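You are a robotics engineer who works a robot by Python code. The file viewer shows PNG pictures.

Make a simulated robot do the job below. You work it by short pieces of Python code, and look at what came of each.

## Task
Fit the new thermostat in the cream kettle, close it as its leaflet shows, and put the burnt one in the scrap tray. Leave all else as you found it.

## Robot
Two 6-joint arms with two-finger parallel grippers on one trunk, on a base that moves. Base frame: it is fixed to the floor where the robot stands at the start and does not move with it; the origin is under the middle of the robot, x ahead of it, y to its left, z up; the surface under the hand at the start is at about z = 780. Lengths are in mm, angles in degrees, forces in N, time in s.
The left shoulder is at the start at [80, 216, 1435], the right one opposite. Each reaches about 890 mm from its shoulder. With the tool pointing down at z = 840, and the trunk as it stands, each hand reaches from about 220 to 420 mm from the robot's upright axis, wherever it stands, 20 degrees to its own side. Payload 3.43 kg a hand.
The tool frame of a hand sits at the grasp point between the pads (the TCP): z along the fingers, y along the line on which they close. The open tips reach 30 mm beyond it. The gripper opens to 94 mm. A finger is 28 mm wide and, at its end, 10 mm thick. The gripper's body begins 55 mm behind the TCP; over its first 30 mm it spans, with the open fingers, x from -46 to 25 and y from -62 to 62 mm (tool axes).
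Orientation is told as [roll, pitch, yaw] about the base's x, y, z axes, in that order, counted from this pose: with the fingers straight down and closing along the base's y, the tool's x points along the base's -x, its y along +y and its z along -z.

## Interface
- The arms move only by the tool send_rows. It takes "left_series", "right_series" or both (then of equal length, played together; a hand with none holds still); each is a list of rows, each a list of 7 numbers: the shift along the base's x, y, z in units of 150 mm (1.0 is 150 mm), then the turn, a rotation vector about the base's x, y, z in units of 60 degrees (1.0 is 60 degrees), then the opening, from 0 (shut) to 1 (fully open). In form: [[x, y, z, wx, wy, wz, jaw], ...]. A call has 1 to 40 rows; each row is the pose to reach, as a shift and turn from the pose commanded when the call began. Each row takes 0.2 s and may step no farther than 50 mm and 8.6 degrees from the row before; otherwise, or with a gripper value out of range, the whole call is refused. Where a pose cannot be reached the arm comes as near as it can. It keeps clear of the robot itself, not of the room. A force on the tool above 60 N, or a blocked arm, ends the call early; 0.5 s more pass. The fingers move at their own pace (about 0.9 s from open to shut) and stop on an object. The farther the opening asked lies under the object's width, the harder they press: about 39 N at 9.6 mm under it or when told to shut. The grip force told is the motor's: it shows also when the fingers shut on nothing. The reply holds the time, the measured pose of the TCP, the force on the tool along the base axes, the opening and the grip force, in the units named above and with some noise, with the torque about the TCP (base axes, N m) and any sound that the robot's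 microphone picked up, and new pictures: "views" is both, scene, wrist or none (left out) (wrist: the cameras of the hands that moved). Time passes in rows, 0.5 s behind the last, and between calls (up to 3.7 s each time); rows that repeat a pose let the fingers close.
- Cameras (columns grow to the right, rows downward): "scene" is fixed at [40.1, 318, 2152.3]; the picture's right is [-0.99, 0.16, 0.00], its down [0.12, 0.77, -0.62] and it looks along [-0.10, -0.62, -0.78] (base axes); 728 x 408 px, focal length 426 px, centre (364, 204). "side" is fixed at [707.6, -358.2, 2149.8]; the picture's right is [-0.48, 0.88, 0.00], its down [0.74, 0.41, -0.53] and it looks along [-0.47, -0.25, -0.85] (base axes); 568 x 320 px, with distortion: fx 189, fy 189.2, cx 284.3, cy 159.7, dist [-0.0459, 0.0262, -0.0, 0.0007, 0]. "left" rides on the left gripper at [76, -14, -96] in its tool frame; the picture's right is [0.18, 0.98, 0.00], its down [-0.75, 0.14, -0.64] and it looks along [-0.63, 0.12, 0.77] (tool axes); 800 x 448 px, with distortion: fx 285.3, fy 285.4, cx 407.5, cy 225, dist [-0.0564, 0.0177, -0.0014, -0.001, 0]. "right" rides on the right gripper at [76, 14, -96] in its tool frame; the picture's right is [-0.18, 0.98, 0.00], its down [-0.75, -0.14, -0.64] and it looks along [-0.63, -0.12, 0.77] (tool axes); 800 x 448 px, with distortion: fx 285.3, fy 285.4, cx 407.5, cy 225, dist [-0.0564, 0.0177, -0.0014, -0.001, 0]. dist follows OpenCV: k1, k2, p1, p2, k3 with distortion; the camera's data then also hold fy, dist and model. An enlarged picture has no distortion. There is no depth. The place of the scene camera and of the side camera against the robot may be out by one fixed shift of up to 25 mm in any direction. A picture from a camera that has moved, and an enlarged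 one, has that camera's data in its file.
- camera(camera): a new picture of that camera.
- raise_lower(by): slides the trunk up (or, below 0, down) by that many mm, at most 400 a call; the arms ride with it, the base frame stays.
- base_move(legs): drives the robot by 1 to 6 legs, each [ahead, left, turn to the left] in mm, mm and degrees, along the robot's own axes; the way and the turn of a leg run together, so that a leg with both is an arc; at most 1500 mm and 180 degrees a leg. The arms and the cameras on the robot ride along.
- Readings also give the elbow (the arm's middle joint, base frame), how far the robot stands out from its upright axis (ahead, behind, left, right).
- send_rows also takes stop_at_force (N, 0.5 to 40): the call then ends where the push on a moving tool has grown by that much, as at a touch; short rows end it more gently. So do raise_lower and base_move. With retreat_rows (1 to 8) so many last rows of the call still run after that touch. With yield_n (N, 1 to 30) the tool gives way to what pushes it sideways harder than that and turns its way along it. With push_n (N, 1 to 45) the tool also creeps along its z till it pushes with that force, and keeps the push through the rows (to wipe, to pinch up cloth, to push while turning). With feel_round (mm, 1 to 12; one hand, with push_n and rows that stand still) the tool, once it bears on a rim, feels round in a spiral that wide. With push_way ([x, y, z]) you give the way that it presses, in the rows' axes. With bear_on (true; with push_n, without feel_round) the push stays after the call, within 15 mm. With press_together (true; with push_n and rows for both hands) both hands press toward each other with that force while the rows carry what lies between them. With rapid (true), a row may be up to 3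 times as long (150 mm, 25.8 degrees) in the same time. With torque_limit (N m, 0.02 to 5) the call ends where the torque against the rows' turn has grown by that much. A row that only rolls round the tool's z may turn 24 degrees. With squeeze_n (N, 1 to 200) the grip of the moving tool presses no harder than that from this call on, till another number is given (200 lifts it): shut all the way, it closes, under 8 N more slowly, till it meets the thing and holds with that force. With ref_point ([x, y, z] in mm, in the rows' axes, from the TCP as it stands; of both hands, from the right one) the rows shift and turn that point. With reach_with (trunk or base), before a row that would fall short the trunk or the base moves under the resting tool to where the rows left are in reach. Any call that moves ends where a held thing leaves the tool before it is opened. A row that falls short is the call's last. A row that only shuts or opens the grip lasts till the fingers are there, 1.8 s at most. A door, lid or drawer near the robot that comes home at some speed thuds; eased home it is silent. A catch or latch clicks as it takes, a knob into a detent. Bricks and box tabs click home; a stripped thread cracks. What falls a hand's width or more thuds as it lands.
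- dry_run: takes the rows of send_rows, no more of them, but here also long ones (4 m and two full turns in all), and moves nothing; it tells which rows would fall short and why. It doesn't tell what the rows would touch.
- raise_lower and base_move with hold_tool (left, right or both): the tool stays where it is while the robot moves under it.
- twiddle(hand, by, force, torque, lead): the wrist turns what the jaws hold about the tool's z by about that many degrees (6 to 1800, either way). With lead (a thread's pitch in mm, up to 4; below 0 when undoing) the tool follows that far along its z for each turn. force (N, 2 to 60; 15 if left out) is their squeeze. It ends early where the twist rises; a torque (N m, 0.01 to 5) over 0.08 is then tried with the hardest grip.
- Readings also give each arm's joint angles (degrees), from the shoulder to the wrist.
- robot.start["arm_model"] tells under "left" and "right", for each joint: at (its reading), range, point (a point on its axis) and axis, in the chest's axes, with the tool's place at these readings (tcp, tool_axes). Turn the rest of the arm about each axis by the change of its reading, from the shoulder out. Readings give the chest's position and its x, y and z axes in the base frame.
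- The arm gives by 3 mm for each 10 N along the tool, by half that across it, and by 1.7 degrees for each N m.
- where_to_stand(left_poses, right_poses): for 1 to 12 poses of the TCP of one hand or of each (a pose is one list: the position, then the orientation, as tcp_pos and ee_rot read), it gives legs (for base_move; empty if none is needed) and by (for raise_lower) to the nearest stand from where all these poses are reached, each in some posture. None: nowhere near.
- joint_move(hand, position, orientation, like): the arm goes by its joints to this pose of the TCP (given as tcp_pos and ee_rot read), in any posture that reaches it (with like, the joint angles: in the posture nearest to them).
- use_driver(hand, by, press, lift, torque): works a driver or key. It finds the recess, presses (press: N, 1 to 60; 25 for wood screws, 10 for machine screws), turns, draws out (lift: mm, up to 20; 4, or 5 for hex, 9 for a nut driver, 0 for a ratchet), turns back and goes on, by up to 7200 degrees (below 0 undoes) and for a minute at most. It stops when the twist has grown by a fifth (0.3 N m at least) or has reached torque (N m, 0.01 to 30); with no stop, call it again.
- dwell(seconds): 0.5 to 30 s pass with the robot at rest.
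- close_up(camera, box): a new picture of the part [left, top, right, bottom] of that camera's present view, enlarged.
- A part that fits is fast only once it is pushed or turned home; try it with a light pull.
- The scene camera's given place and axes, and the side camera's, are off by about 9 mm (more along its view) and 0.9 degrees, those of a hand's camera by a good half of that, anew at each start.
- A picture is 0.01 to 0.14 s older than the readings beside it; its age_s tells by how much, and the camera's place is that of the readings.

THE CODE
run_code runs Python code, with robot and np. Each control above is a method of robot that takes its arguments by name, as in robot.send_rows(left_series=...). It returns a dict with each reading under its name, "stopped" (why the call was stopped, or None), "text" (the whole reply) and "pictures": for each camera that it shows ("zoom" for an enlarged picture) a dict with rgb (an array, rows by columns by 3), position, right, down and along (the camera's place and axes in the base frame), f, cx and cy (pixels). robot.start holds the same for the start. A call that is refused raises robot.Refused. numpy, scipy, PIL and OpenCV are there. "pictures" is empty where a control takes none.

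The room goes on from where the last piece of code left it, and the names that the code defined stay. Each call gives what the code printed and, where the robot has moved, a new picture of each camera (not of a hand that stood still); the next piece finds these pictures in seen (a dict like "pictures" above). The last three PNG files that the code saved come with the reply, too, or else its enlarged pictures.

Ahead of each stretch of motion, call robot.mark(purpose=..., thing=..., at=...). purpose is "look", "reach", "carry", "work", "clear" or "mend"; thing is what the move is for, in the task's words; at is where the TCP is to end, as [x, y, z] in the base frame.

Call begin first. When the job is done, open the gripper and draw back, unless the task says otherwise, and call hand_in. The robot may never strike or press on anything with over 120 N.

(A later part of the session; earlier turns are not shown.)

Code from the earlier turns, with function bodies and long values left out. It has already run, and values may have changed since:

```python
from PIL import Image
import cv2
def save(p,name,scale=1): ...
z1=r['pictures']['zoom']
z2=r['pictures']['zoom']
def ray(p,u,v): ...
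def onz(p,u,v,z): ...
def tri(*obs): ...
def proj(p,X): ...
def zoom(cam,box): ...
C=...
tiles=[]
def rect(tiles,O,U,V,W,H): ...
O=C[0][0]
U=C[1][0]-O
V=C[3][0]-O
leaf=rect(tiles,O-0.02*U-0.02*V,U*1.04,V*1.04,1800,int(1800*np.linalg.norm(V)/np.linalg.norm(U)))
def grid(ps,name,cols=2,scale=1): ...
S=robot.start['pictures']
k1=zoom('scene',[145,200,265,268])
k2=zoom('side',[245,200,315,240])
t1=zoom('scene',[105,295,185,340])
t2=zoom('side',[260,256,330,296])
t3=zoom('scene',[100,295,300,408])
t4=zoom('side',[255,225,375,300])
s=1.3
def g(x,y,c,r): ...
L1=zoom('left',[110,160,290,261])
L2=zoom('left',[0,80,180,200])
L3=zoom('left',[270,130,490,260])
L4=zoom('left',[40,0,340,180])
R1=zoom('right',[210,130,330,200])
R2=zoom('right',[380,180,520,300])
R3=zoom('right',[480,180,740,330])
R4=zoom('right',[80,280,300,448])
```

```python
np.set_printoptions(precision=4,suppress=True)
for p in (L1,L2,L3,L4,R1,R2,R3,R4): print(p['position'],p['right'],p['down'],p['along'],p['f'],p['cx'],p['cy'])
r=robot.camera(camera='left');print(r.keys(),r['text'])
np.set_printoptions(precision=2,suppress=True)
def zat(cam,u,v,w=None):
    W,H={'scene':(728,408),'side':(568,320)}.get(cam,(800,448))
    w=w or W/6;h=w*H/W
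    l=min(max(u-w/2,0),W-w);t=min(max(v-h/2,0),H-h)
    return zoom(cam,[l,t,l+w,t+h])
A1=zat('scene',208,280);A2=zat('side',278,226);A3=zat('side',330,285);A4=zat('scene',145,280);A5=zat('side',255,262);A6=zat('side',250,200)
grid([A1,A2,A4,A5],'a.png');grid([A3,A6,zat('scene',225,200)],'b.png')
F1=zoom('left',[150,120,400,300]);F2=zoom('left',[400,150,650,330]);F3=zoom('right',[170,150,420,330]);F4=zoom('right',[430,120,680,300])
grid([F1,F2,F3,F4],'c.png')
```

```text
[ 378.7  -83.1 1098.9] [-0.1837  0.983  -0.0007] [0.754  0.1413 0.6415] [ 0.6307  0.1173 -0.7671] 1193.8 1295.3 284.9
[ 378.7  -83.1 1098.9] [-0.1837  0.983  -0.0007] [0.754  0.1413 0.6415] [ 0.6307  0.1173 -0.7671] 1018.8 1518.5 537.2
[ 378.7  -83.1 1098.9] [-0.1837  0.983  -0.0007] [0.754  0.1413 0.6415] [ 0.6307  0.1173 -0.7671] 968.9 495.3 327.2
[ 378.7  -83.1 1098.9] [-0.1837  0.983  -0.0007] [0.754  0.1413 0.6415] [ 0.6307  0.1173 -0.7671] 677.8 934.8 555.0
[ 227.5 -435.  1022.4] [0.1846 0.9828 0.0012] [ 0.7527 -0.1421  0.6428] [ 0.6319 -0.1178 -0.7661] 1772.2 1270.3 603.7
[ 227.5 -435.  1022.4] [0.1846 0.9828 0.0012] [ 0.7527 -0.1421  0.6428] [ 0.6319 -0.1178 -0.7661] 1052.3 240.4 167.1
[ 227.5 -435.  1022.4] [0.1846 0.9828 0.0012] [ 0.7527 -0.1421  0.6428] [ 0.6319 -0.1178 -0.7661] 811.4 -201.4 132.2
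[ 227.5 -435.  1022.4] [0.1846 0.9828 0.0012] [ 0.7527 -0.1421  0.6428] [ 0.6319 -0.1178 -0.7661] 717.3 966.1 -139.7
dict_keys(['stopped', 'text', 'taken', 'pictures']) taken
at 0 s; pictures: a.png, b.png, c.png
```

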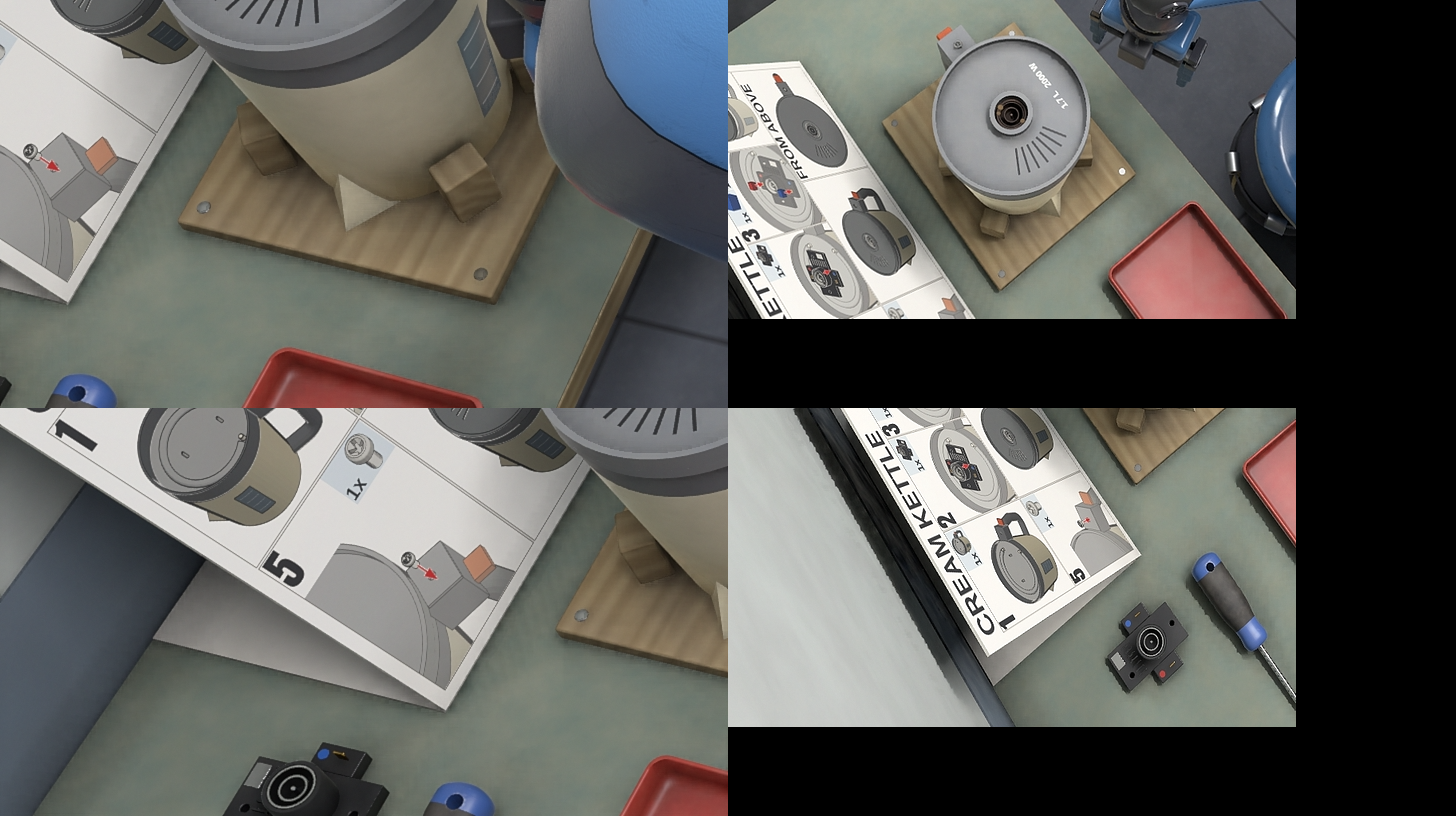

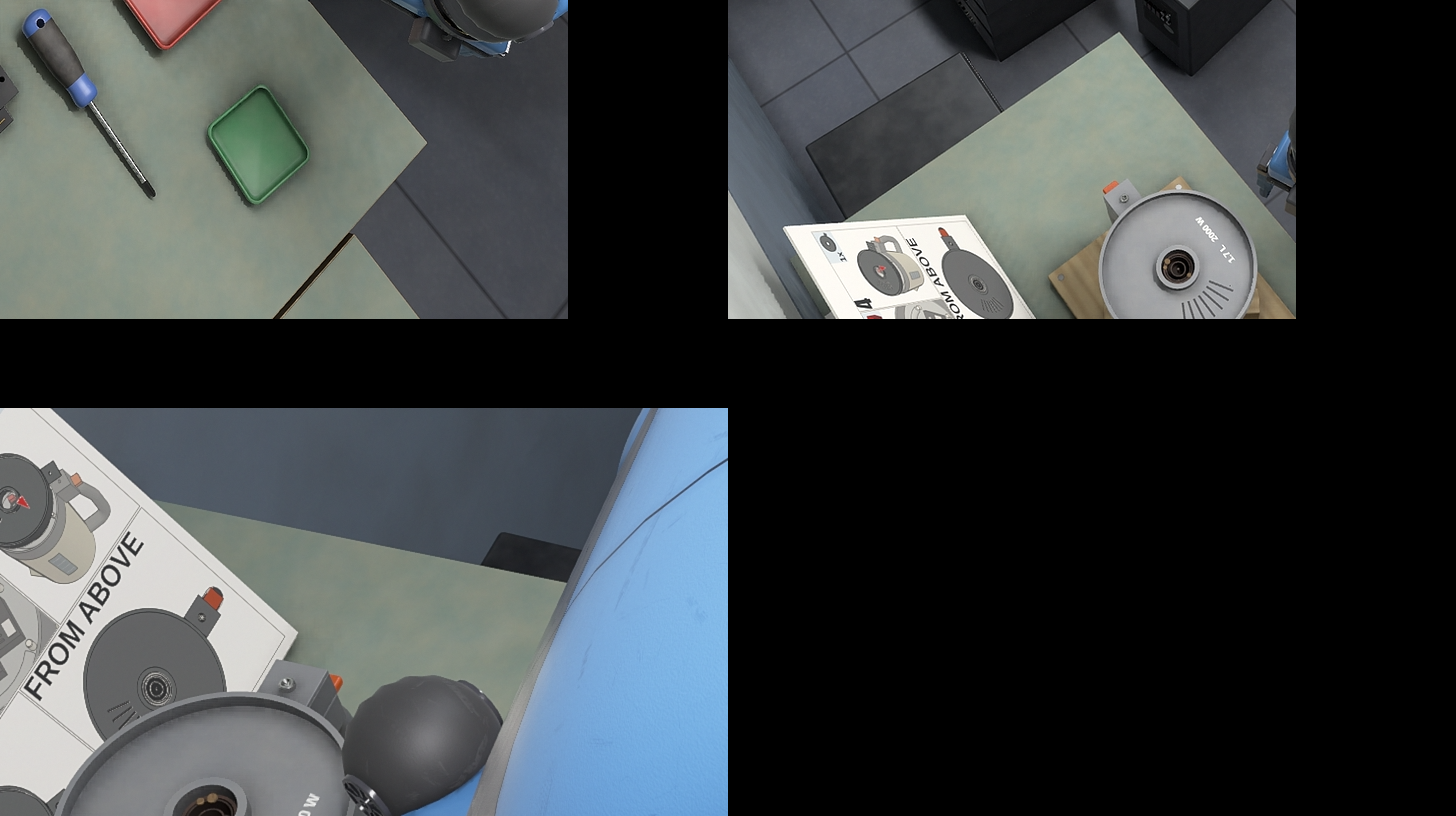

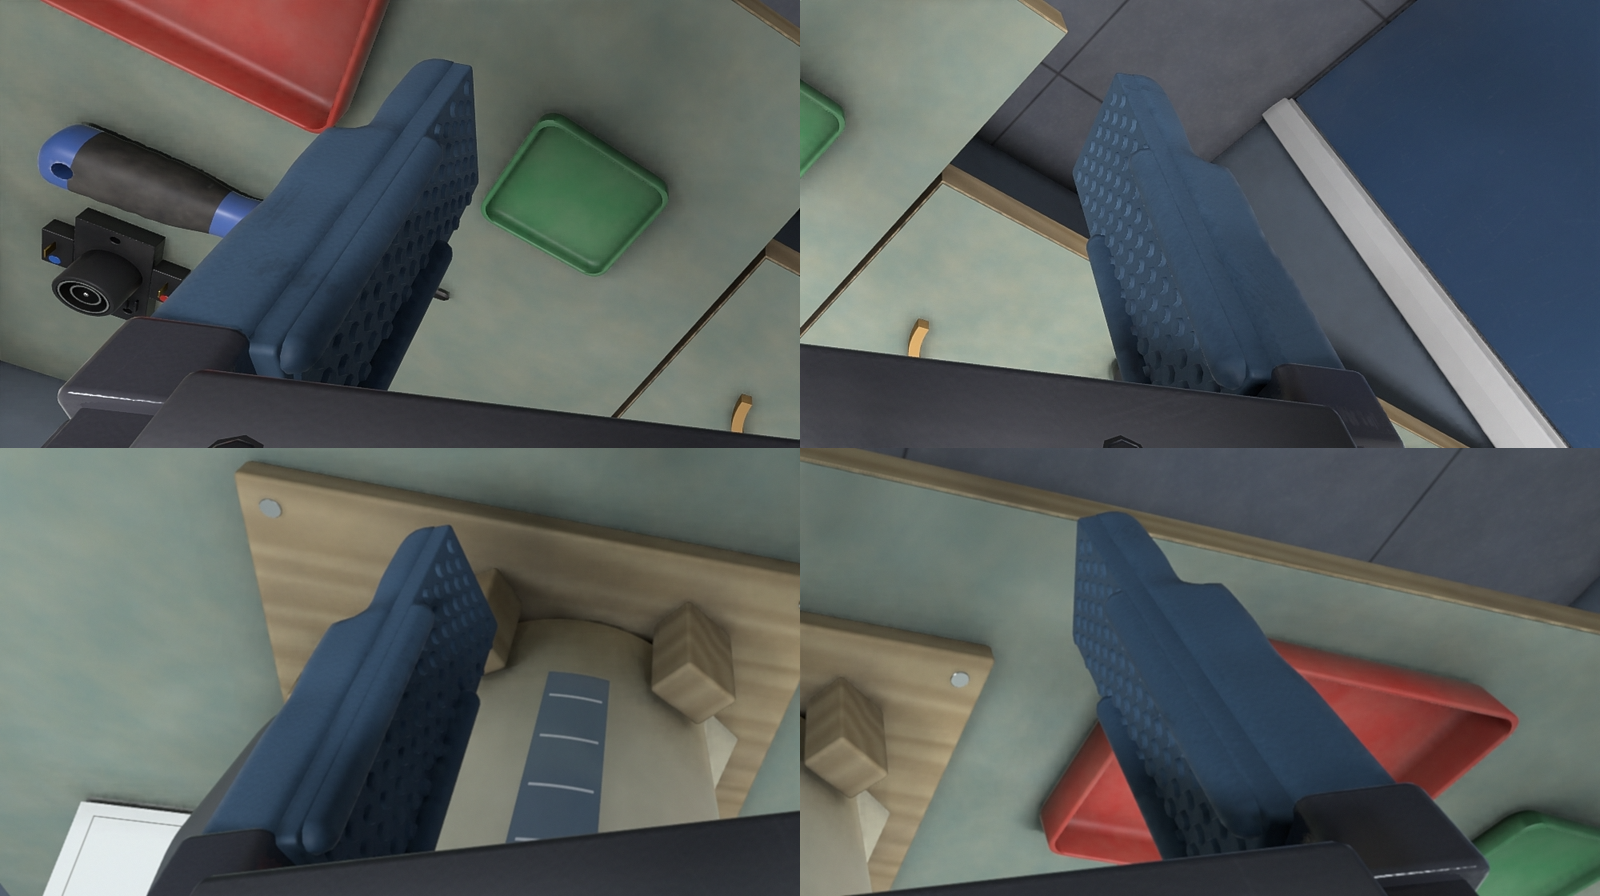

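```python
from scipy.spatial.transform import Rotation as Rot
from scipy.optimize import least_squares
R0=np.diag([-1.,1,-1])
def Rt(rpy): return Rot.from_euler('xyz',rpy,degrees=True).as_matrix()@R0
def rpy(R): return Rot.from_matrix(R@R0).as_euler('xyz',degrees=True)
def Rc(p):
    M=np.stack([p['right'],p['down'],p['along']],1);u,s,vt=np.linalg.svd(M);return u@vt
st=robot.start
MR={h:np.array(st['arm_model'][h]['tool_axes'])@np.array(st['chest axes'])@Rc(S[h]) for h in ('left','right')}
MP={'left':np.array([76,-14,-96.]),'right':np.array([76,14,-96.])}
np.set_printoptions(precision=4);print(MR);np.set_printoptions(precision=2)
def intool(p,h):
    q=dict(p);q['position']=MP[h];q['right'],q['down'],q['along']=MR[h].T;return q
for F,h in((F1,'left'),(F2,'left'),(F3,'right'),(F4,'right')):
    sy=-1 if F is F1 or F is F3 else 1
    print(proj(intool(F,h),[[14,47*sy,30],[-14,47*sy,30]]))
OBS=[]
def ob(name,cam,p,u,v,sig=1.2): OBS.append((name,cam,{k:w for k,w in p.items() if k!='rgb'},u,v,sig))
ob('screw','scene',k1,407,70.5);ob('screw','side',k2,194.5,53)
ob('bd','scene',t1,*g(393,102,0,0));ob('bd','side',t2,*g(1108,162,1,0));ob('bd','left',L1,119,284)
ob('rd','scene',t1,*g(280,290,0,0));ob('rd','side',t2,*g(1167,250,1,0))
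ob('pin','scene',t1,*g(333,169,0,0));ob('pin','side',t2,*g(1148,195,1,0));ob('pin','left',L1,174.5,344.5)
ob('dh','scene',t1,*g(651,196,0,0));ob('dh','side',t2,*g(1250,64,1,0));ob('dh','left',L1,132,129.5,2)
ob('h1','scene',t1,*g(451,222,0,0));ob('h1','side',t2,*g(1183.5,161,1,0));ob('h1','left',L1,224.5,250)
ob('h2','scene',t1,*g(239,208.5,0,0));ob('h2','side',t2,*g(1114.5,252,1,0))
ob('bs_fl','scene',A1,204.5,207.5);ob('bs_fl','side',A2,1000.5-728,273.5);ob('bs_fl','left',L2,76.5,172)
ob('bs_nl','scene',A1,481,274);ob('bs_nl','side',A2,1122-728,171.5);ob('bs_nl','right',R2,436.5,123)
ob('bs_nr','side',A2,1011.5-728,33);ob('bs_nr','right',R1,210.5,280.5)
ob('lf_l','scene',A4,442.5,690-408);ob('lf_l','left',L2,343,391)
ob('lfc','scene',A4,445.5,709.5-408);ob('lfc','left',L2,396,385,2);ob('lfc','side',A5,1141-728,556-408)
ob('lft','scene',z1,183,269);ob('lft','side',A5,988-728,656-408)
ob('lfr','scene',z1,380,16);ob('lfr','side',A6,783.5-728,226)
ob('lfb','scene',k1,835/2,41/2);ob('lfb','side',A6,965.5-728,216);ob('lfb','right',R4,341,485-448,2)
ob('lfs','scene',k1,643/2,11/2);ob('lfs','right',R4,373,620-448)
ob('tc','side',A3,426.5,142.5);ob('tc','left',L3,724,558-448,2)
ob('tc2','side',A3,354,234.5);ob('tc2','left',L3,548,770-448,2)
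FIX={}
for nm,h,F,X,u,v in (('f1','left',F1,[14,-47,30],472,66),('f2','left',F1,[-14,-47,30],479,182),('f3','left',F2,[14,47,30],317,73),('f4','left',F2,[-14,47,30],274,176),
  ('f1','right',F3,[14,-47,30],449,78),('f2','right',F3,[-14,-47,30],496,175),('f3','right',F4,[14,47,30],278,72),('f4','right',F4,[-14,47,30],274,189)):
    FIX[nm]=np.array(X,float);ob(nm,h,intool(F,h),u,v,2.5)
CAMS=['scene','side','left','right'];CAL={c:np.zeros(6) for c in CAMS}
def cor(p,cam,c=None):
    c=CAL[cam] if c is None else c
    R=Rc(p);q=dict(p);q['position']=np.array(p['position'])+R@c[:3];R=R@Rot.from_rotvec(np.radians(c[3:])).as_matrix();q['right'],q['down'],q['along']=R.T;return q
def BA(show=True,extra=None):
    global PT
    names=sorted({o[0] for o in OBS if o[0] not in FIX})
    x0=np.concatenate([CAL[c] for c in CAMS]+[tri(*[(cor(o[2],o[1]),o[3],o[4]) for o in OBS if o[0]==n])[0] for n in names])
    def res(x):
        cal={c:x[6*i:6*i+6] for i,c in enumerate(CAMS)};P=dict(FIX);P.update({n:x[24+3*i:27+3*i] for i,n in enumerate(names)})
        r=[(proj(cor(p,c,cal[c]),P[n])-[u,v])/s for n,c,p,u,v,s in OBS]
        for c in CAMS: r.append(cal[c]/([15]*3+[.7]*3 if c in('scene','side') else [3.5]*3+[.4]*3))
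        if extra: r.append(np.array(extra(P)))
        return np.concatenate(r)
    o=least_squares(res,x0);x=o.x;sd=np.sqrt(np.diag(np.linalg.inv(o.jac.T@o.jac)))
    for i,c in enumerate(CAMS): CAL[c]=x[6*i:6*i+6];print(c,CAL[c],sd[6*i:6*i+6])
    PT={n:x[24+3*i:27+3*i] for i,n in enumerate(names)}
    if show:
        for i,n in enumerate(names): print(n,PT[n],sd[24+3*i:27+3*i])
    print([(b[0],b[1],o.fun[2*i:2*i+2].round(1)) for i,b in enumerate(OBS) if np.abs(o.fun[2*i:2*i+2]).max()>1.2])
ex=lambda P:[(P['bs_fl'][2]-P['bs_nl'][2])/.2,(P['bs_nr'][2]-P['bs_nl'][2])/.2,(P['lfc'][2]-P['lfb'][2])/.3,(P['lft'][2]-P['lfr'][2])/.3,(P['tc'][2]-780)/3]
BA(extra=ex)
```

```text
{'left': array([[ 0.1837, -0.754 , -0.6306],
       [ 0.983 ,  0.1413,  0.1173],
       [ 0.0007, -0.6414,  0.7672]]), 'right': array([[-0.1847, -0.7527, -0.6319],
       [ 0.9828, -0.1423, -0.1178],
       [-0.0013, -0.6428,  0.7661]])}
[[502.12  59.03]
 [505.39 179.49]]
[[338.64  63.58]
 [291.19 166.76]]
[[446.82  62.16]
 [494.66 165.79]]
[[258.96  58.74]
 [255.79 178.47]]
scene [-8.11  9.85 16.79 -0.57 -0.01  0.09] [8.17 6.93 6.09 0.24 0.3  0.24]
side [ 8.65 10.45 17.07  0.32  0.    0.16] [8.86 6.34 4.97 0.28 0.35 0.23]
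left [ 5.   -2.3   1.75 -0.2   0.03 -0.23] [0.66 0.8  0.74 0.29 0.22 0.13]
right [-2.07 -3.06  4.52  0.09  0.01  0.02] [0.84 0.84 0.72 0.32 0.29 0.18]
bd [ 705.55 -419.94  789.56] [2.06 1.55 1.98]
bs_fl [ 570.59 -486.11  790.54] [1.74 1.52 1.74]
bs_nl [ 408.47 -416.73  790.53] [1.28 0.82 1.73]
bs_nr [ 325.63 -610.92  790.53] [1.05 1.48 1.74]
dh [ 619.62 -368.13  810.24] [1.7  1.41 1.74]
h1 [ 683.48 -379.89  789.03] [1.95 1.48 1.88]
h2 [ 743.62 -393.66  788.69] [2.19 1.68 2.38]
lf_l [ 643.83 -450.55  789.3 ] [2.17 2.03 2.33]
lfb [ 479.58 -825.56  781.67] [1.94 2.79 2.06]
lfc [ 644.3  -440.49  781.62] [1.94 1.53 2.05]
lfr [ 616.15 -885.6  1040.49] [2.59 3.34 3.34]
lfs [ 523.74 -801.7   837.06] [2.14 2.98 2.41]
lft [ 782.13 -499.33 1040.49] [2.52 2.64 3.34]
pin [ 708.56 -390.21  810.36] [1.99 1.51 1.84]
rd [ 727.87 -366.71  788.62] [2.14 1.62 2.35]
screw [ 417.95 -617.91  986.19] [1.61 2.29 3.32]
tc [523.57  32.35 779.6 ] [1.84 1.53 2.65]
tc2 [632.5   -7.76 779.16] [2.39 1.47 2.87]
[('bs_fl', 'scene', array([-1.2, -0.4])), ('lfc', 'scene', array([0.1, 1.4])), ('f2', 'left', array([0.2, 1.5])), ('f1', 'right', array([ 0.1, -1.4])), ('f2', 'right', array([0.9, 1.9])), ('f3', 'right', array([-0.1, -1.2]))]
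at 0 s; pictures: none, as the robot has not moved
```

```python
TH=-23.1
Tm=Rot.from_euler('z',TH,degrees=True).as_matrix()
def W(a,b,z): return Tm@np.array([a,b,z],float)
def T(X): return np.asarray(X,float)@Tm
def ortho(ps,a0,a1,b0,b1,z,k=3,step=20,gain=1):
    # picture: up = +a, left = +b
    Wd,Hd=int((b1-b0)*k)+1,int((a1-a0)*k)+1
    im=rect(ps,W(a1,b1,z),W(0,b0-b1,0),W(a0-a1,0,0),Wd,Hd)
    if gain!=1: im=(255*(im/255.)**(1/gain)).astype(np.uint8)
    ov=im.copy()
    for a in np.arange(np.ceil(a0/step)*step,a1+.1,step):
        y=int(round((a1-a)*k));cv2.line(ov,(0,y),(Wd,y),(255,255,0),1)
    for b in np.arange(np.ceil(b0/step)*step,b1+.1,step):
        x=int(round((b1-b)*k));cv2.line(ov,(x,0),(x,Hd),(255,255,0),1)
    im=cv2.addWeighted(im,.75,ov,.25,0)
    for a in np.arange(np.ceil(a0/step)*step,a1+.1,step): cv2.putText(im,str(int(a)),(2,int((a1-a)*k)-2),0,.4,(255,255,0),1)
    for b in np.arange(np.ceil(b0/step)*step,b1+.1,step): cv2.putText(im,str(int(b)),(int((b1-b)*k)+2,12),0,.4,(255,255,0),1)
    return im
for n in PT: print(n,T(PT[n]))
sd=[cor(p,'side') for p in (t4,A6,A2,A3,A5,zoom('side',[200,170,400,320]))]
save({'rgb':ortho(sd,400,1000,-750,300,785,1.6,50)},'a.png')
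grid([ortho([cor(t2,'side')],670,860,-140,120,795,4,20),ortho([cor(t1,'scene'),cor(t3,'scene')],670,860,-140,120,795,4,20)],'b.png')
grid([ortho([cor(k2,'side')],530,730,-460,-210,990,4,20),ortho([cor(k1,'scene')],530,730,-460,-210,990,4,20)],'c.png')
print('tip',T(tri((cor(t3,'scene'),*g(141,885,0,1)),(cor(t2,'side'),*g(1446,365,1,0)),(cor(L3,'left'),101,825-448))[0]))
for uv in ((283,186),(298,172),(270,168),(250,182)): print('floor box',onz(cor(S['side'],'side'),*uv,0))
```

```text
bd [ 813.74 -109.46  789.56]
bs_fl [ 715.56 -223.27  790.54]
bs_nl [ 539.22 -223.06  790.53]
bs_nr [ 539.2  -434.18  790.53]
dh [714.37 -95.51 810.24]
h1 [777.73 -81.27 789.03]
h2 [838.44 -70.34 788.69]
lf_l [ 768.98 -161.83  789.3 ]
lfb [ 765.03 -571.21  781.67]
lfc [ 765.46 -152.39  781.62]
lfr [ 914.2  -572.85 1040.49]
lfs [ 796.28 -531.93  837.06]
lft [ 915.33 -152.44 1040.49]
pin [804.85 -80.93 810.36]
rd [813.39 -51.74 788.62]
screw [ 626.87 -404.39  986.19]
tc [468.9  235.18 779.6 ]
tc2 [584.83 241.01 779.16]
tip [720.9   93.08 781.97]
floor box [-135.81 -826.82    0.  ]
floor box [-398.25 -751.27    0.  ]
floor box [ -278.4  -1096.92     0.  ]
floor box [   12.44 -1213.58     0.  ]
at 0 s; pictures: a.png
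```

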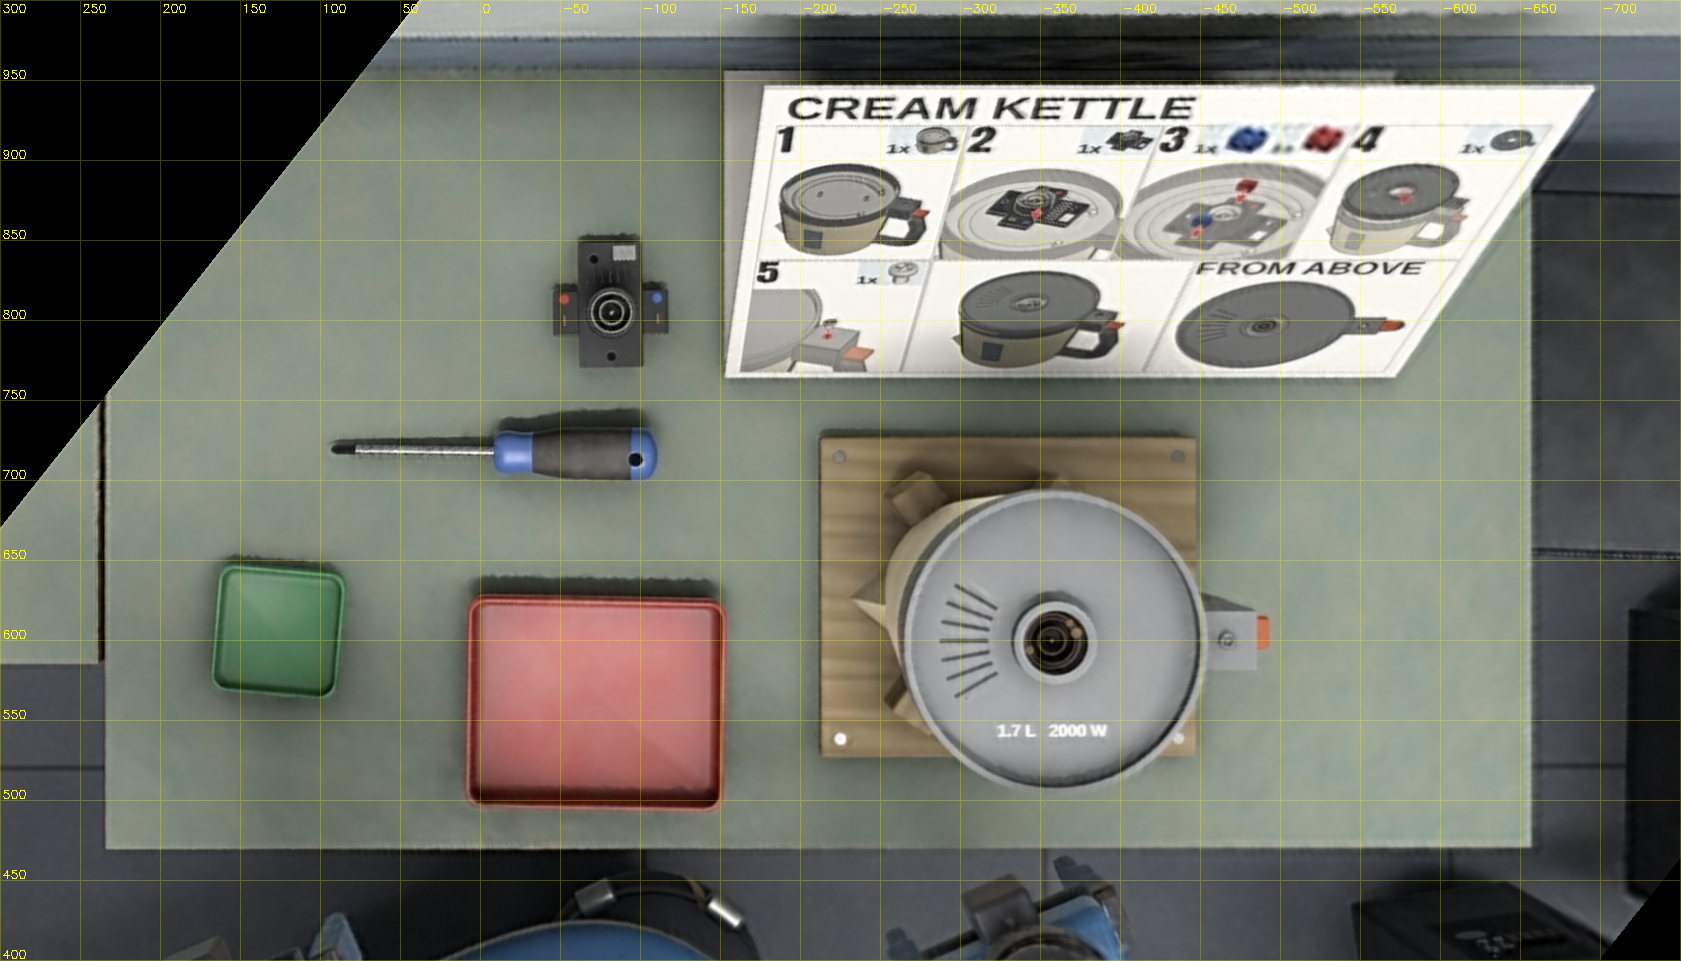

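View /workdir/runs/start0/b.png

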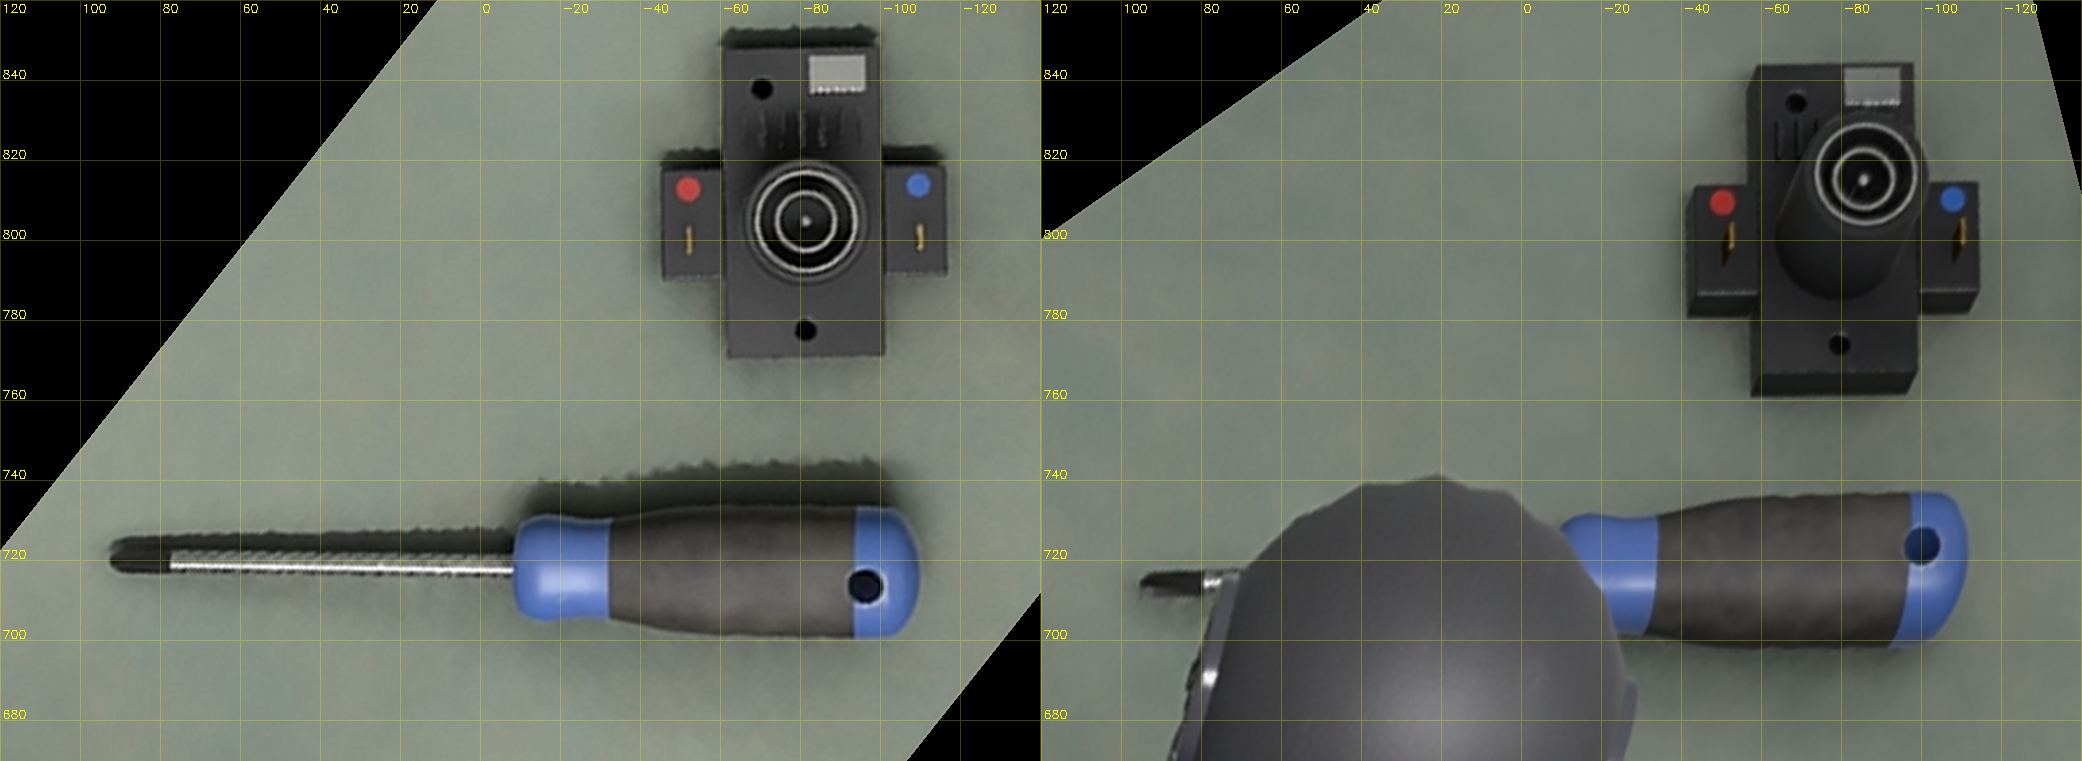

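View /workdir/runs/start0/c.png

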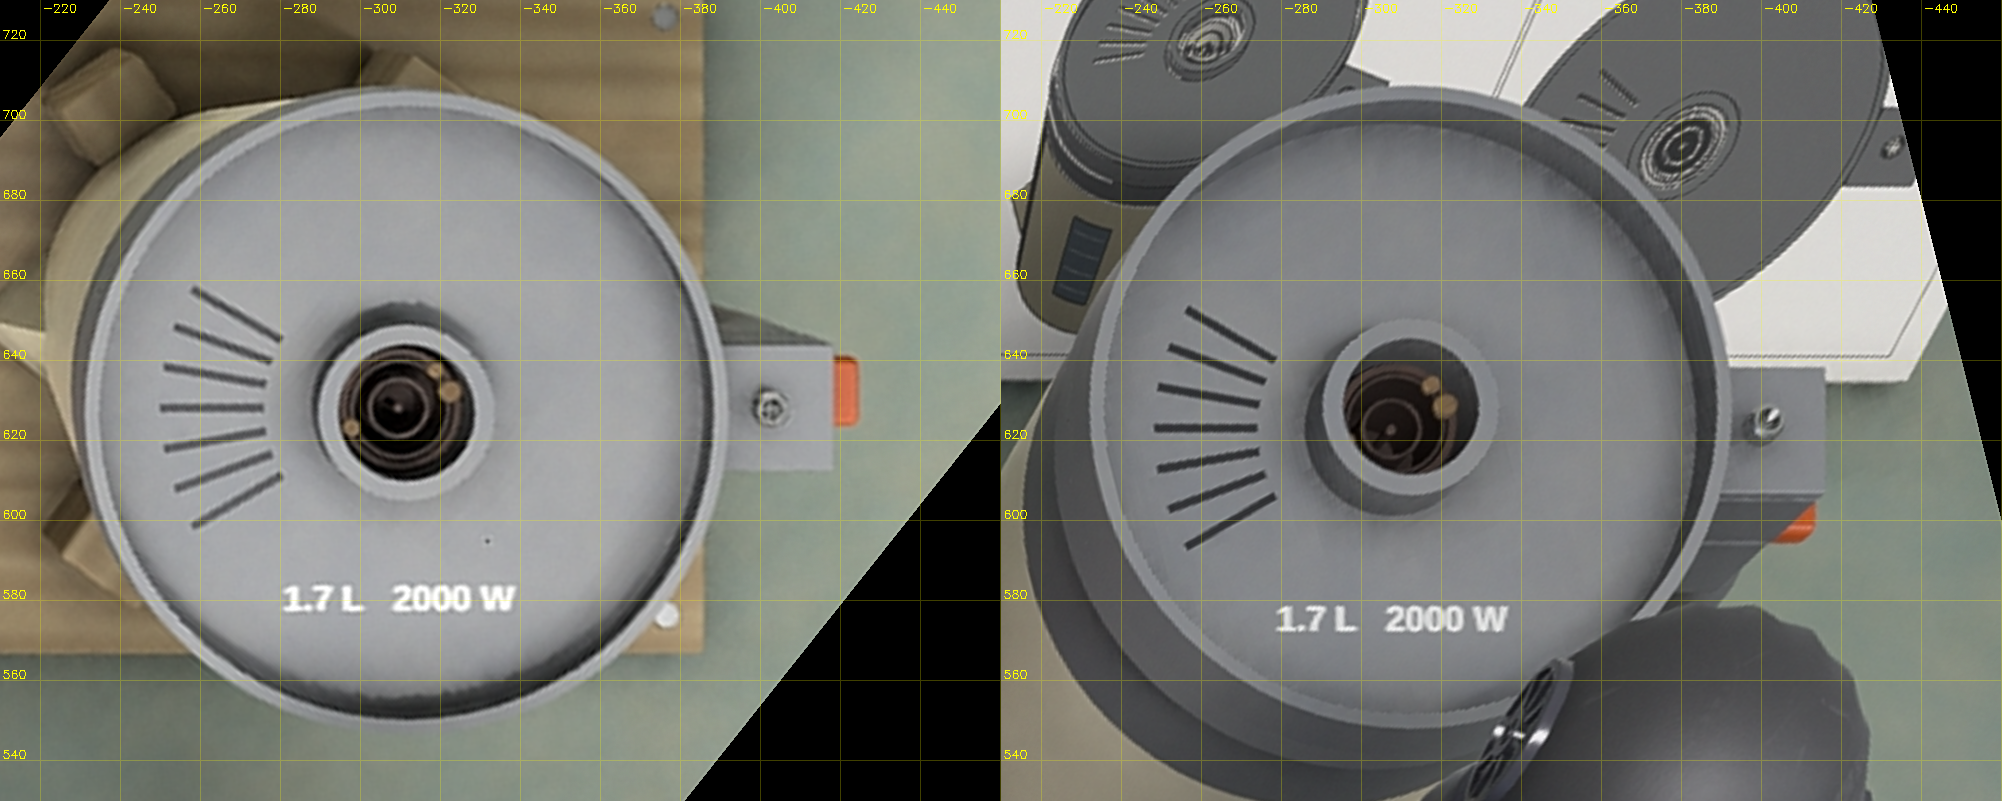

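```python
AM=st['arm_model']
def fk(h,q):
    m=AM[h];R=np.eye(3);t=np.zeros(3);pts=[]
    for i in range(7):
        p=np.array(m['point'][i]);pts.append(R@p+t)
        if i==2: continue
        ax=np.array(m['axis'][i]);Ri=cv2.Rodrigues(ax/np.linalg.norm(ax)*np.radians(q[i]-m['at'][i]))[0]
        t=t+R@(p-Ri@p);R=R@Ri
    return R@np.array(m['tcp'])+t,R@np.array(m['tool_axes']).T,pts
def Rz(d): return Rot.from_euler('z',d,degrees=True).as_matrix()
def Rx(d): return Rot.from_euler('x',d,degrees=True).as_matrix()
def Ry(d): return Rot.from_euler('y',d,degrees=True).as_matrix()
def D(yaw): return Rz(yaw+TH)@R0   # fingers down, yaw in bench axes
J=[0,1,3,4,5,6]
def ik(h,P,R,stand,q0=None):
    x,y,hd,z=stand;B=Rz(hd);Pl=B.T@(P-np.array([x,y,z]));Rl=B.T@R
    q=np.array(AM[h]['at'] if q0 is None else q0,float);rg=np.array(AM[h]['range'])[J]
    def f(v):
        q[J]=v;p,r,_=fk(h,q);return np.r_[p-Pl,200*Rot.from_matrix(r@Rl.T).as_rotvec()]
    o=least_squares(f,np.clip(q[J],rg[:,0]+.01,rg[:,1]-.01),bounds=(rg[:,0],rg[:,1]),xtol=1e-5,ftol=1e-5,max_nfev=40);q[J]=o.x
    return q.round(0),round(np.linalg.norm(o.fun),1)
for sx,sy,hd in((15,-137,-55),(-10,-150,-53)):
    print('stand',sx,sy,hd)
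    for nm,h,P,R,z in (('drv','left',W(718,-27,812),D(-91),1435),('drv up','left',W(718,-27,950),D(-91),1435),('screwR','right',W(627,-404,1152),D(0),1500),('screwR up','right',W(627,-404,1195),D(0),1500),
       ('hub','left',W(627,-311,1014),D(-40),1500),('hub up','left',W(627,-311,1080),D(-40),1500),('hub up low trunk','left',W(627,-311,1050),D(-40),1450),('thermo','left',W(805,-81,825),D(0),1350),('red','left',W(562,-72,830),D(0),1435),('green','left',W(606,126,820),D(0),1500),('cover','left',W(740,30,830),D(0),1435)):
        print(nm,ik(h,P,R,(sx,sy,hd,z),[0,20,0,80,0,-100,0]))
stand=(0,-143,-54,1435)
B=Rz(-54);O=np.array([0,-143,0.])
qL0=ik('left',W(718,-27,900),D(-91),stand)[0];qR0=np.array(AM['right']['at']);qR1=ik('right',W(627,-404,1195),D(0),(0,-143,-54,1500),[0,20,0,80,0,-100,0])[0]
out=[]
for x in (380,450):
  for y in (100,200):
    for z in (1080,1150):
      for yaw in (-90,-115,-135):
        for roll in (0,20,40):
            RL=B@Rz(yaw)@R0@Ry(-roll);PL=O+B@np.array([x,y,z])
            ax=RL[:,0]
            for sg in (1,-1):
                RR=np.stack([np.cross(sg*RL[:,2],ax),sg*RL[:,2],ax],1);PR=PL+20*RL[:,2]-52*ax
                ql,el=ik('left',PL,RL,stand,qL0)
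                if el>1: continue
                qr,er=ik('right',PR,RR,stand,[0,10,0,100,-45,-80,0])
                if er<1: out.append((np.abs(ql-qL0).sum()*2+np.abs(qr-qR0).sum()+np.abs(qr-qR1).sum(),x,y,z,yaw,roll,sg,ax[2].round(2),ql,qr))
out.sort(key=lambda o:o[0])
print(qL0,qR1)
for o in out[:14]: print(o)
```

```text
stand 15 -137 -55
drv (array([ 26.,  21.,   0.,  58.,  -0., -80., -85.]), np.float64(0.0))
drv up (array([  26.,   19.,    0.,   86.,   -0., -106.,  -85.]), np.float64(0.0))
screwR (array([ -26.,   49.,    0.,   60.,    0., -109.,   -6.]), np.float64(0.0))
screwR up (array([ -26.,   51.,    0.,   64.,    0., -115.,   -6.]), np.float64(0.0))
hub (array([  -9.,   25.,    0.,   78.,    0., -103.,    1.]), np.float64(0.0))
hub up (array([  -9.,   27.,    0.,   86.,   -0., -113.,    1.]), np.float64(0.0))
hub up low trunk (array([  -9.,   27.,    0.,   89.,   -0., -115.,    1.]), np.float64(5.4))
thermo (array([ 22.,  38.,   0.,  49.,  -0., -87.,  10.]), np.float64(0.0))
red (array([ 15.,  -5.,   0.,  95.,  -0., -90.,  17.]), np.float64(0.0))
green (array([ 48.,   6.,   0.,  69.,  -0., -75., -16.]), np.float64(0.0))
cover (array([ 33.,  24.,   0.,  57.,  -0., -81.,  -1.]), np.float64(0.0))
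stand -10 -150 -53
drv (array([ 26.,  26.,   0.,  51.,  -0., -77., -87.]), np.float64(0.0))
drv up (array([  26.,   23.,    0.,   81.,   -0., -104.,  -87.]), np.float64(0.0))
screwR (array([ -27.,   50.,    0.,   57.,    0., -107.,   -3.]), np.float64(0.0))
screwR up (array([ -27.,   53.,    0.,   61.,    0., -113.,   -3.]), np.float64(0.0))
hub (array([  -8.,   26.,    0.,   76.,    0., -102.,   -2.]), np.float64(0.0))
hub up (array([  -8.,   28.,    0.,   84.,   -0., -113.,   -2.]), np.float64(0.0))
hub up low trunk (array([  -8.,   29.,    0.,   87.,   -0., -115.,   -2.]), np.float64(2.4))
thermo (array([ 21.,  43.,   0.,  38.,  -0., -82.,   9.]), np.float64(0.0))
red (array([ 17.,  -2.,   0.,  92.,  -0., -90.,  13.]), np.float64(0.0))
green (array([ 48.,  11.,   0.,  63.,  -0., -73., -18.]), np.float64(0.0))
cover (array([ 33.,  30.,   0.,  48.,  -0., -78.,  -3.]), np.float64(0.0))
[ 26.  21.   0.  75.  -0. -96. -86.] [ -27.   52.    0.   61.    0. -114.   -4.]
at 0 s; pictures: none, as the robot has not moved
```

```python
out=[]
for x in (450,):
  for y in (120,220):
    for z in (1080,1130):
      for yaw in (-90,-115,-135):
        for roll in (0,20,40):
            RL=B@Rz(yaw)@R0@Ry(-roll);PL=O+B@np.array([x,y,z])
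            ax=RL[:,0]
            ql,el=ik('left',PL,RL,stand,qL0)
            for sg in (1,-1):
                RR=np.stack([np.cross(sg*RL[:,2],ax),sg*RL[:,2],ax],1);PR=PL+20*RL[:,2]-52*ax
                qr,er=min([ik('right',PR,RR,stand,[0,10,0,100,a,-80,b]) for a in (-70,70) for b in (-90,90)],key=lambda t:t[1])
                if y==220 and z==1080: print(x,y,z,yaw,roll,sg,ql,el,qr,er)
                if er<1 and el<1: out.append((np.abs(ql-qL0).sum()*2+np.abs(qr-qR0).sum()+np.abs(qr-qR1).sum(),x,y,z,yaw,roll,sg,ax[2].round(2),ql,qr))
out.sort(key=lambda o:o[0])
for o in out[:14]: print(o)
```

```text
450 220 1080 -90 0 1 [   1.    3.    0.  126.   -0. -115.  -91.] 59.0 [ -26.    8.    0.   86.   85.  -64. -172.] 10.3
450 220 1080 -90 0 -1 [   1.    3.    0.  126.   -0. -115.  -91.] 59.0 [-26.   9.   0.  84.  89. -64.   3.] 0.0
450 220 1080 -90 20 1 [  12.    4.    0.  123.   26. -115.  -86.] 55.7 [ -27.   10.    0.   98.   61.  -73. -153.] 0.0
450 220 1080 -90 20 -1 [  12.    4.    0.  123.   26. -115.  -86.] 55.7 [-27.  10.   0.  98.  61. -73.  27.] 0.0
450 220 1080 -90 40 1 [  20.    6.    0.  116.   49. -115.  -82.] 45.5 [ -31.   17.    0.  104.   41.  -89. -137.] 0.0
450 220 1080 -90 40 -1 [  20.    6.    0.  116.   49. -115.  -82.] 45.5 [-31.  17.   0. 104.  41. -89.  43.] 0.0
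450 220 1080 -115 0 1 [   1.    3.    0.  126.   -0. -115. -116.] 59.0 [ -38.   -4.    0.   99.   81.  -28. -170.] 0.0
450 220 1080 -115 0 -1 [   1.    3.    0.  126.   -0. -115. -116.] 59.0 [ -38.   -4.    0.   99.  -99.   28. -170.] 0.0
450 220 1080 -115 20 1 [  10.    4.    0.  120.   24. -115. -110.] 80.6 [ -38.   -1.    0.  112.   34.  -48. -124.] 0.0
450 220 1080 -115 20 -1 [  10.    4.    0.  120.   24. -115. -110.] 80.6 [-38.  -1.   0. 112.  34. -48.  56.] 0.0
450 220 1080 -115 40 1 [  17.    7.    0.  110.   47. -115. -102.] 92.9 [ -41.    8.    0.  116.   19.  -77. -110.] 0.0
450 220 1080 -115 40 -1 [  17.    7.    0.  110.   47. -115. -102.] 92.9 [-41.   8.   0. 116.  19. -77.  70.] 0.0
450 220 1080 -135 0 1 [   1.    3.    0.  126.   -0. -115. -136.] 59.0 [-53.  -6.   0. 101. -61. -10. -29.] 0.0
450 220 1080 -135 0 -1 [   1.    3.    0.  126.   -0. -115. -136.] 59.0 [-53.  -6.   0. 101. -61. -10. 151.] 0.0
450 220 1080 -135 20 1 [   8.    5.    0.  119.   19. -115. -130.] 98.3 [-53.  -4.   0. 114. -12. -42. -78.] 0.0
450 220 1080 -135 20 -1 [   8.    5.    0.  119.   19. -115. -130.] 98.3 [-53.  -4.   0. 114. -12. -42. 102.] 0.0
450 220 1080 -135 40 1 [  14.    9.    0.  107.   41. -115. -121.] 129.1 [-52.   7.   0. 118.  -6. -75. -84.] 0.0
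450 220 1080 -135 40 -1 [  14.    9.    0.  107.   41. -115. -121.] 129.1 [-52.   7.   0. 118.  -6. -75.  96.] 0.0
at 0 s; pictures: none, as the robot has not moved
```

```python
out=[];stand=(-5,-147,-54,1500);O=np.array([-5,-147,0.])
qL0=ik('left',W(718,-27,885),D(-91),stand)[0]
for x in (450,500):
  for y in (200,280):
    for z in (1080,1130):
      for yaw in (-90,-110):
        for roll in (10,30):
          for pit in (0,20,40):
            RL=B@Rz(yaw)@R0@Ry(-roll)@Rx(-pit);PL=O+B@np.array([x,y,z])
            ax=RL[:,0]
            ql,el=ik('left',PL,RL,stand,qL0)
            if el>1: continue
            RR=np.stack([np.cross(-RL[:,2],ax),-RL[:,2],ax],1);PR=PL+20*RL[:,2]-52*ax
            qr,er=ik('right',PR,RR,stand,[-27,10,0,100,60,-70,20])
            qp,ep=ik('right',PR-75*ax,RR,stand,qr)
            if er<1 and ep<1: out.append((np.abs(ql-qL0).sum()*2+np.abs(qp-qR0).sum()+np.abs(qr-qR1).sum(),x,y,z,yaw,roll,pit,(B.T@RL[:,2]).round(2),ql,qr,qp))
out.sort(key=lambda o:o[0])
for o in out[:25]: print(*o)
```

```text
669.5799999999999 500 200 1130 -90 30 40 [ 0.64 -0.38 -0.66] [ 12.  -5.   0. 126.  31. -82. -84.] [-23.  20.   0.  90.  54. -81. -11.] [-16.  19.   0.  99.  57. -91.  -9.]
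675.5799999999999 500 200 1080 -90 30 20 [ 0.34 -0.47 -0.81] [ 13.   3.   0. 113.  33. -99. -87.] [-23.  18.   0.  83.  55. -76.   2.] [-16.  15.   0.  94.  57. -87.   4.]
675.5799999999999 500 280 1130 -90 30 40 [ 0.64 -0.38 -0.66] [ 26.  -1.   0. 122.  39. -89. -94.] [-31.  26.   0.  80.  51. -73.  -9.] [-25.  23.   0.  93.  52. -83.  -6.]
677.5799999999999 500 200 1080 -90 30 40 [ 0.64 -0.38 -0.66] [ 12.  -8.   0. 119.  32. -74. -90.] [-23.  19.   0.  82.  55. -76. -18.] [-16.  16.   0.  93.  57. -87. -16.]
678.5799999999999 500 280 1080 -90 30 40 [ 0.64 -0.38 -0.66] [  26.   -4.    0.  115.   39.  -82. -100.] [-31.  25.   0.  73.  53. -68. -16.] [-25.  21.   0.  86.  53. -78. -12.]
687.5799999999999 450 200 1130 -90 30 40 [ 0.64 -0.38 -0.66] [ 15. -13.   0. 133.  33. -83. -87.] [-26.  13.   0. 100.  52. -81.  -7.] [-17.  12.   0. 109.  56. -92.  -5.]
692.5799999999999 500 280 1080 -90 30 20 [ 0.34 -0.47 -0.81] [  25.    7.    0.  108.   36. -104.  -97.] [-32.  24.   0.  74.  53. -68.   4.] [-25.  20.   0.  88.  53. -78.   8.]
703.5799999999999 450 200 1080 -90 30 40 [ 0.64 -0.38 -0.66] [ 15. -16.   0. 126.  34. -75. -92.] [-26.  12.   0.  93.  53. -76. -14.] [-17.   9.   0. 103.  56. -87. -12.]
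705.5799999999999 500 280 1130 -90 30 20 [ 0.34 -0.47 -0.81] [  25.   10.    0.  114.   38. -111.  -91.] [-32.  25.   0.  81.  50. -73.  11.] [-25.  22.   0.  94.  52. -83.  14.]
711.5799999999999 450 200 1080 -90 30 20 [ 0.34 -0.47 -0.81] [  15.   -4.    0.  121.   33. -101.  -88.] [-26.  10.   0.  94.  53. -76.   6.] [-17.   8.   0. 104.  56. -87.   7.]
712.5799999999999 500 200 1130 -90 10 40 [ 0.64 -0.13 -0.75] [  2.  -5.   0. 129.   9. -84. -86.] [-20.  17.   0.  79.  77. -71. -30.] [-11.  14.   0.  86.  78. -81. -29.]
713.5799999999999 500 200 1130 -90 30 20 [ 0.34 -0.47 -0.81] [  13.    7.    0.  119.   34. -106.  -82.] [-23.  19.   0.  91.  54. -81.   9.] [-16.  18.   0. 100.  57. -91.  11.]
715.5799999999999 500 200 1080 -90 10 20 [ 0.34 -0.16 -0.93] [   3.    3.    0.  117.   11. -101.  -87.] [-20.  17.   0.  69.  81. -69. -20.] [-11.  13.   0.  77.  80. -79. -18.]
717.5799999999999 500 200 1080 -90 10 40 [ 0.64 -0.13 -0.75] [  2.  -8.   0. 123.   9. -75. -88.] [-20.  18.   0.  68.  81. -69. -40.] [-11.  14.   0.  76.  80. -79. -38.]
718.58 500 200 1080 -110 30 40 [ 0.47 -0.58 -0.66] [  18.   -1.    0.  112.   44.  -89. -108.] [-29.   8.   0.  97.  41. -60.   3.] [-22.   2.   0. 111.  43. -71.   4.]
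728.5799999999999 450 280 1130 -90 30 40 [ 0.64 -0.38 -0.66] [ 31.  -8.   0. 129.  41. -92. -97.] [-35.  19.   0.  91.  48. -73.  -4.] [-28.  16.   0. 103.  51. -84.  -1.]
729.5799999999999 500 200 1130 -90 10 20 [ 0.34 -0.16 -0.93] [   3.    7.    0.  122.   11. -110.  -86.] [-20.  16.   0.  79.  77. -71. -11.] [-11.  13.   0.  86.  78. -81.  -9.]
732.5799999999999 450 280 1080 -90 30 40 [ 0.64 -0.38 -0.66] [  31.  -11.    0.  122.   41.  -85. -104.] [-35.  18.   0.  84.  50. -68. -11.] [-28.  14.   0.  97.  52. -78.  -8.]
735.68 500 200 1130 -110 30 40 [ 0.47 -0.58 -0.66] [  18.    1.    0.  119.   44.  -95. -102.] [-29.  10.   0. 104.  38. -67.   9.] [-22.   5.   0. 117.  41. -77.  10.]
739.5799999999999 450 200 1130 -90 10 40 [ 0.64 -0.13 -0.75] [  3. -13.   0. 137.   9. -84. -87.] [-23.   9.   0.  89.  76. -70. -27.] [-13.   6.   0.  96.  77. -80. -26.]
739.5799999999999 500 280 1130 -90 10 20 [ 0.34 -0.16 -0.93] [  16.    9.    0.  120.   15. -111.  -96.] [-29.  22.   0.  71.  77. -62. -11.] [-21.  16.   0.  81.  77. -71.  -8.]
739.5799999999999 500 280 1130 -90 10 40 [ 0.64 -0.13 -0.75] [ 18.  -3.   0. 127.  19. -87. -99.] [-29.  23.   0.  70.  77. -62. -31.] [-21.  17.   0.  80.  77. -71. -28.]
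741.5799999999999 500 280 1080 -90 10 20 [ 0.34 -0.16 -0.93] [  16.    5.    0.  115.   15. -103.  -98.] [-29.  24.   0.  59.  83. -60. -23.] [-21.  17.   0.  71.  80. -69. -18.]
746.5799999999999 450 280 1080 -90 30 20 [ 0.34 -0.47 -0.81] [  28.    0.    0.  116.   37. -107.  -99.] [-35.  17.   0.  85.  50. -67.  10.] [-28.  13.   0.  98.  52. -78.  12.]
746.5799999999999 500 280 1080 -90 10 40 [ 0.64 -0.13 -0.75] [  18.   -6.    0.  121.   19.  -78. -102.] [-29.  25.   0.  58.  83. -60. -43.] [-21.  18.   0.  71.  80. -69. -38.]
at 0 s; pictures: none, as the robot has not moved
```

```python
robot.mark(purpose='reach',thing='screwdriver',at=W(718,-27,812).tolist())
r=robot.base_move(legs=[[66,-137,-53.9]])
print(r['text'])
```

```text
time: 3.0
left_tcp_pos: [212.3, -553.2, 1003.4]
left_ee_rot: [0.0, 0.1, -53.7]
left_contact_force: [0.4, 0.6, -0.9]
left_torque: [-0.03, 0.02, -0.03]
left_width: 94.1
left_grip_force: 0.0
left_joint angles: [-37.2, 21.4, 0.0, 93.0, 0.0, -114.4, 37.2]
left_elbow: [217.6, -251.0, 1110.3]
right_tcp_pos: [-185.7, -658.0, 926.4]
right_ee_rot: [-0.1, 0.0, -53.7]
right_contact_force: [0.2, -0.9, -0.6]
right_torque: [0.03, 0.0, -0.02]
right_width: 94.1
right_grip_force: 0.0
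right_joint angles: [46.3, -4.0, 0.0, 111.5, 0.0, -107.4, -46.3]
right_elbow: [-130.8, -348.0, 1073.2]
trunk travel left (down, up): [-767.0, 73.0]
robot x, y, heading: [-6.8, -148.5, -53.8]
stands out: [510.0, 389.0, 349.0, 512.0]
chest position: [-1.3, -146.2, 1434.2]
chest axes: [[0.5919, -0.806, 0.0], [0.806, 0.5919, -0.001], [0.0008, 0.0006, 1.0]]
at 3 s; pictures: scene, right, left, side
```

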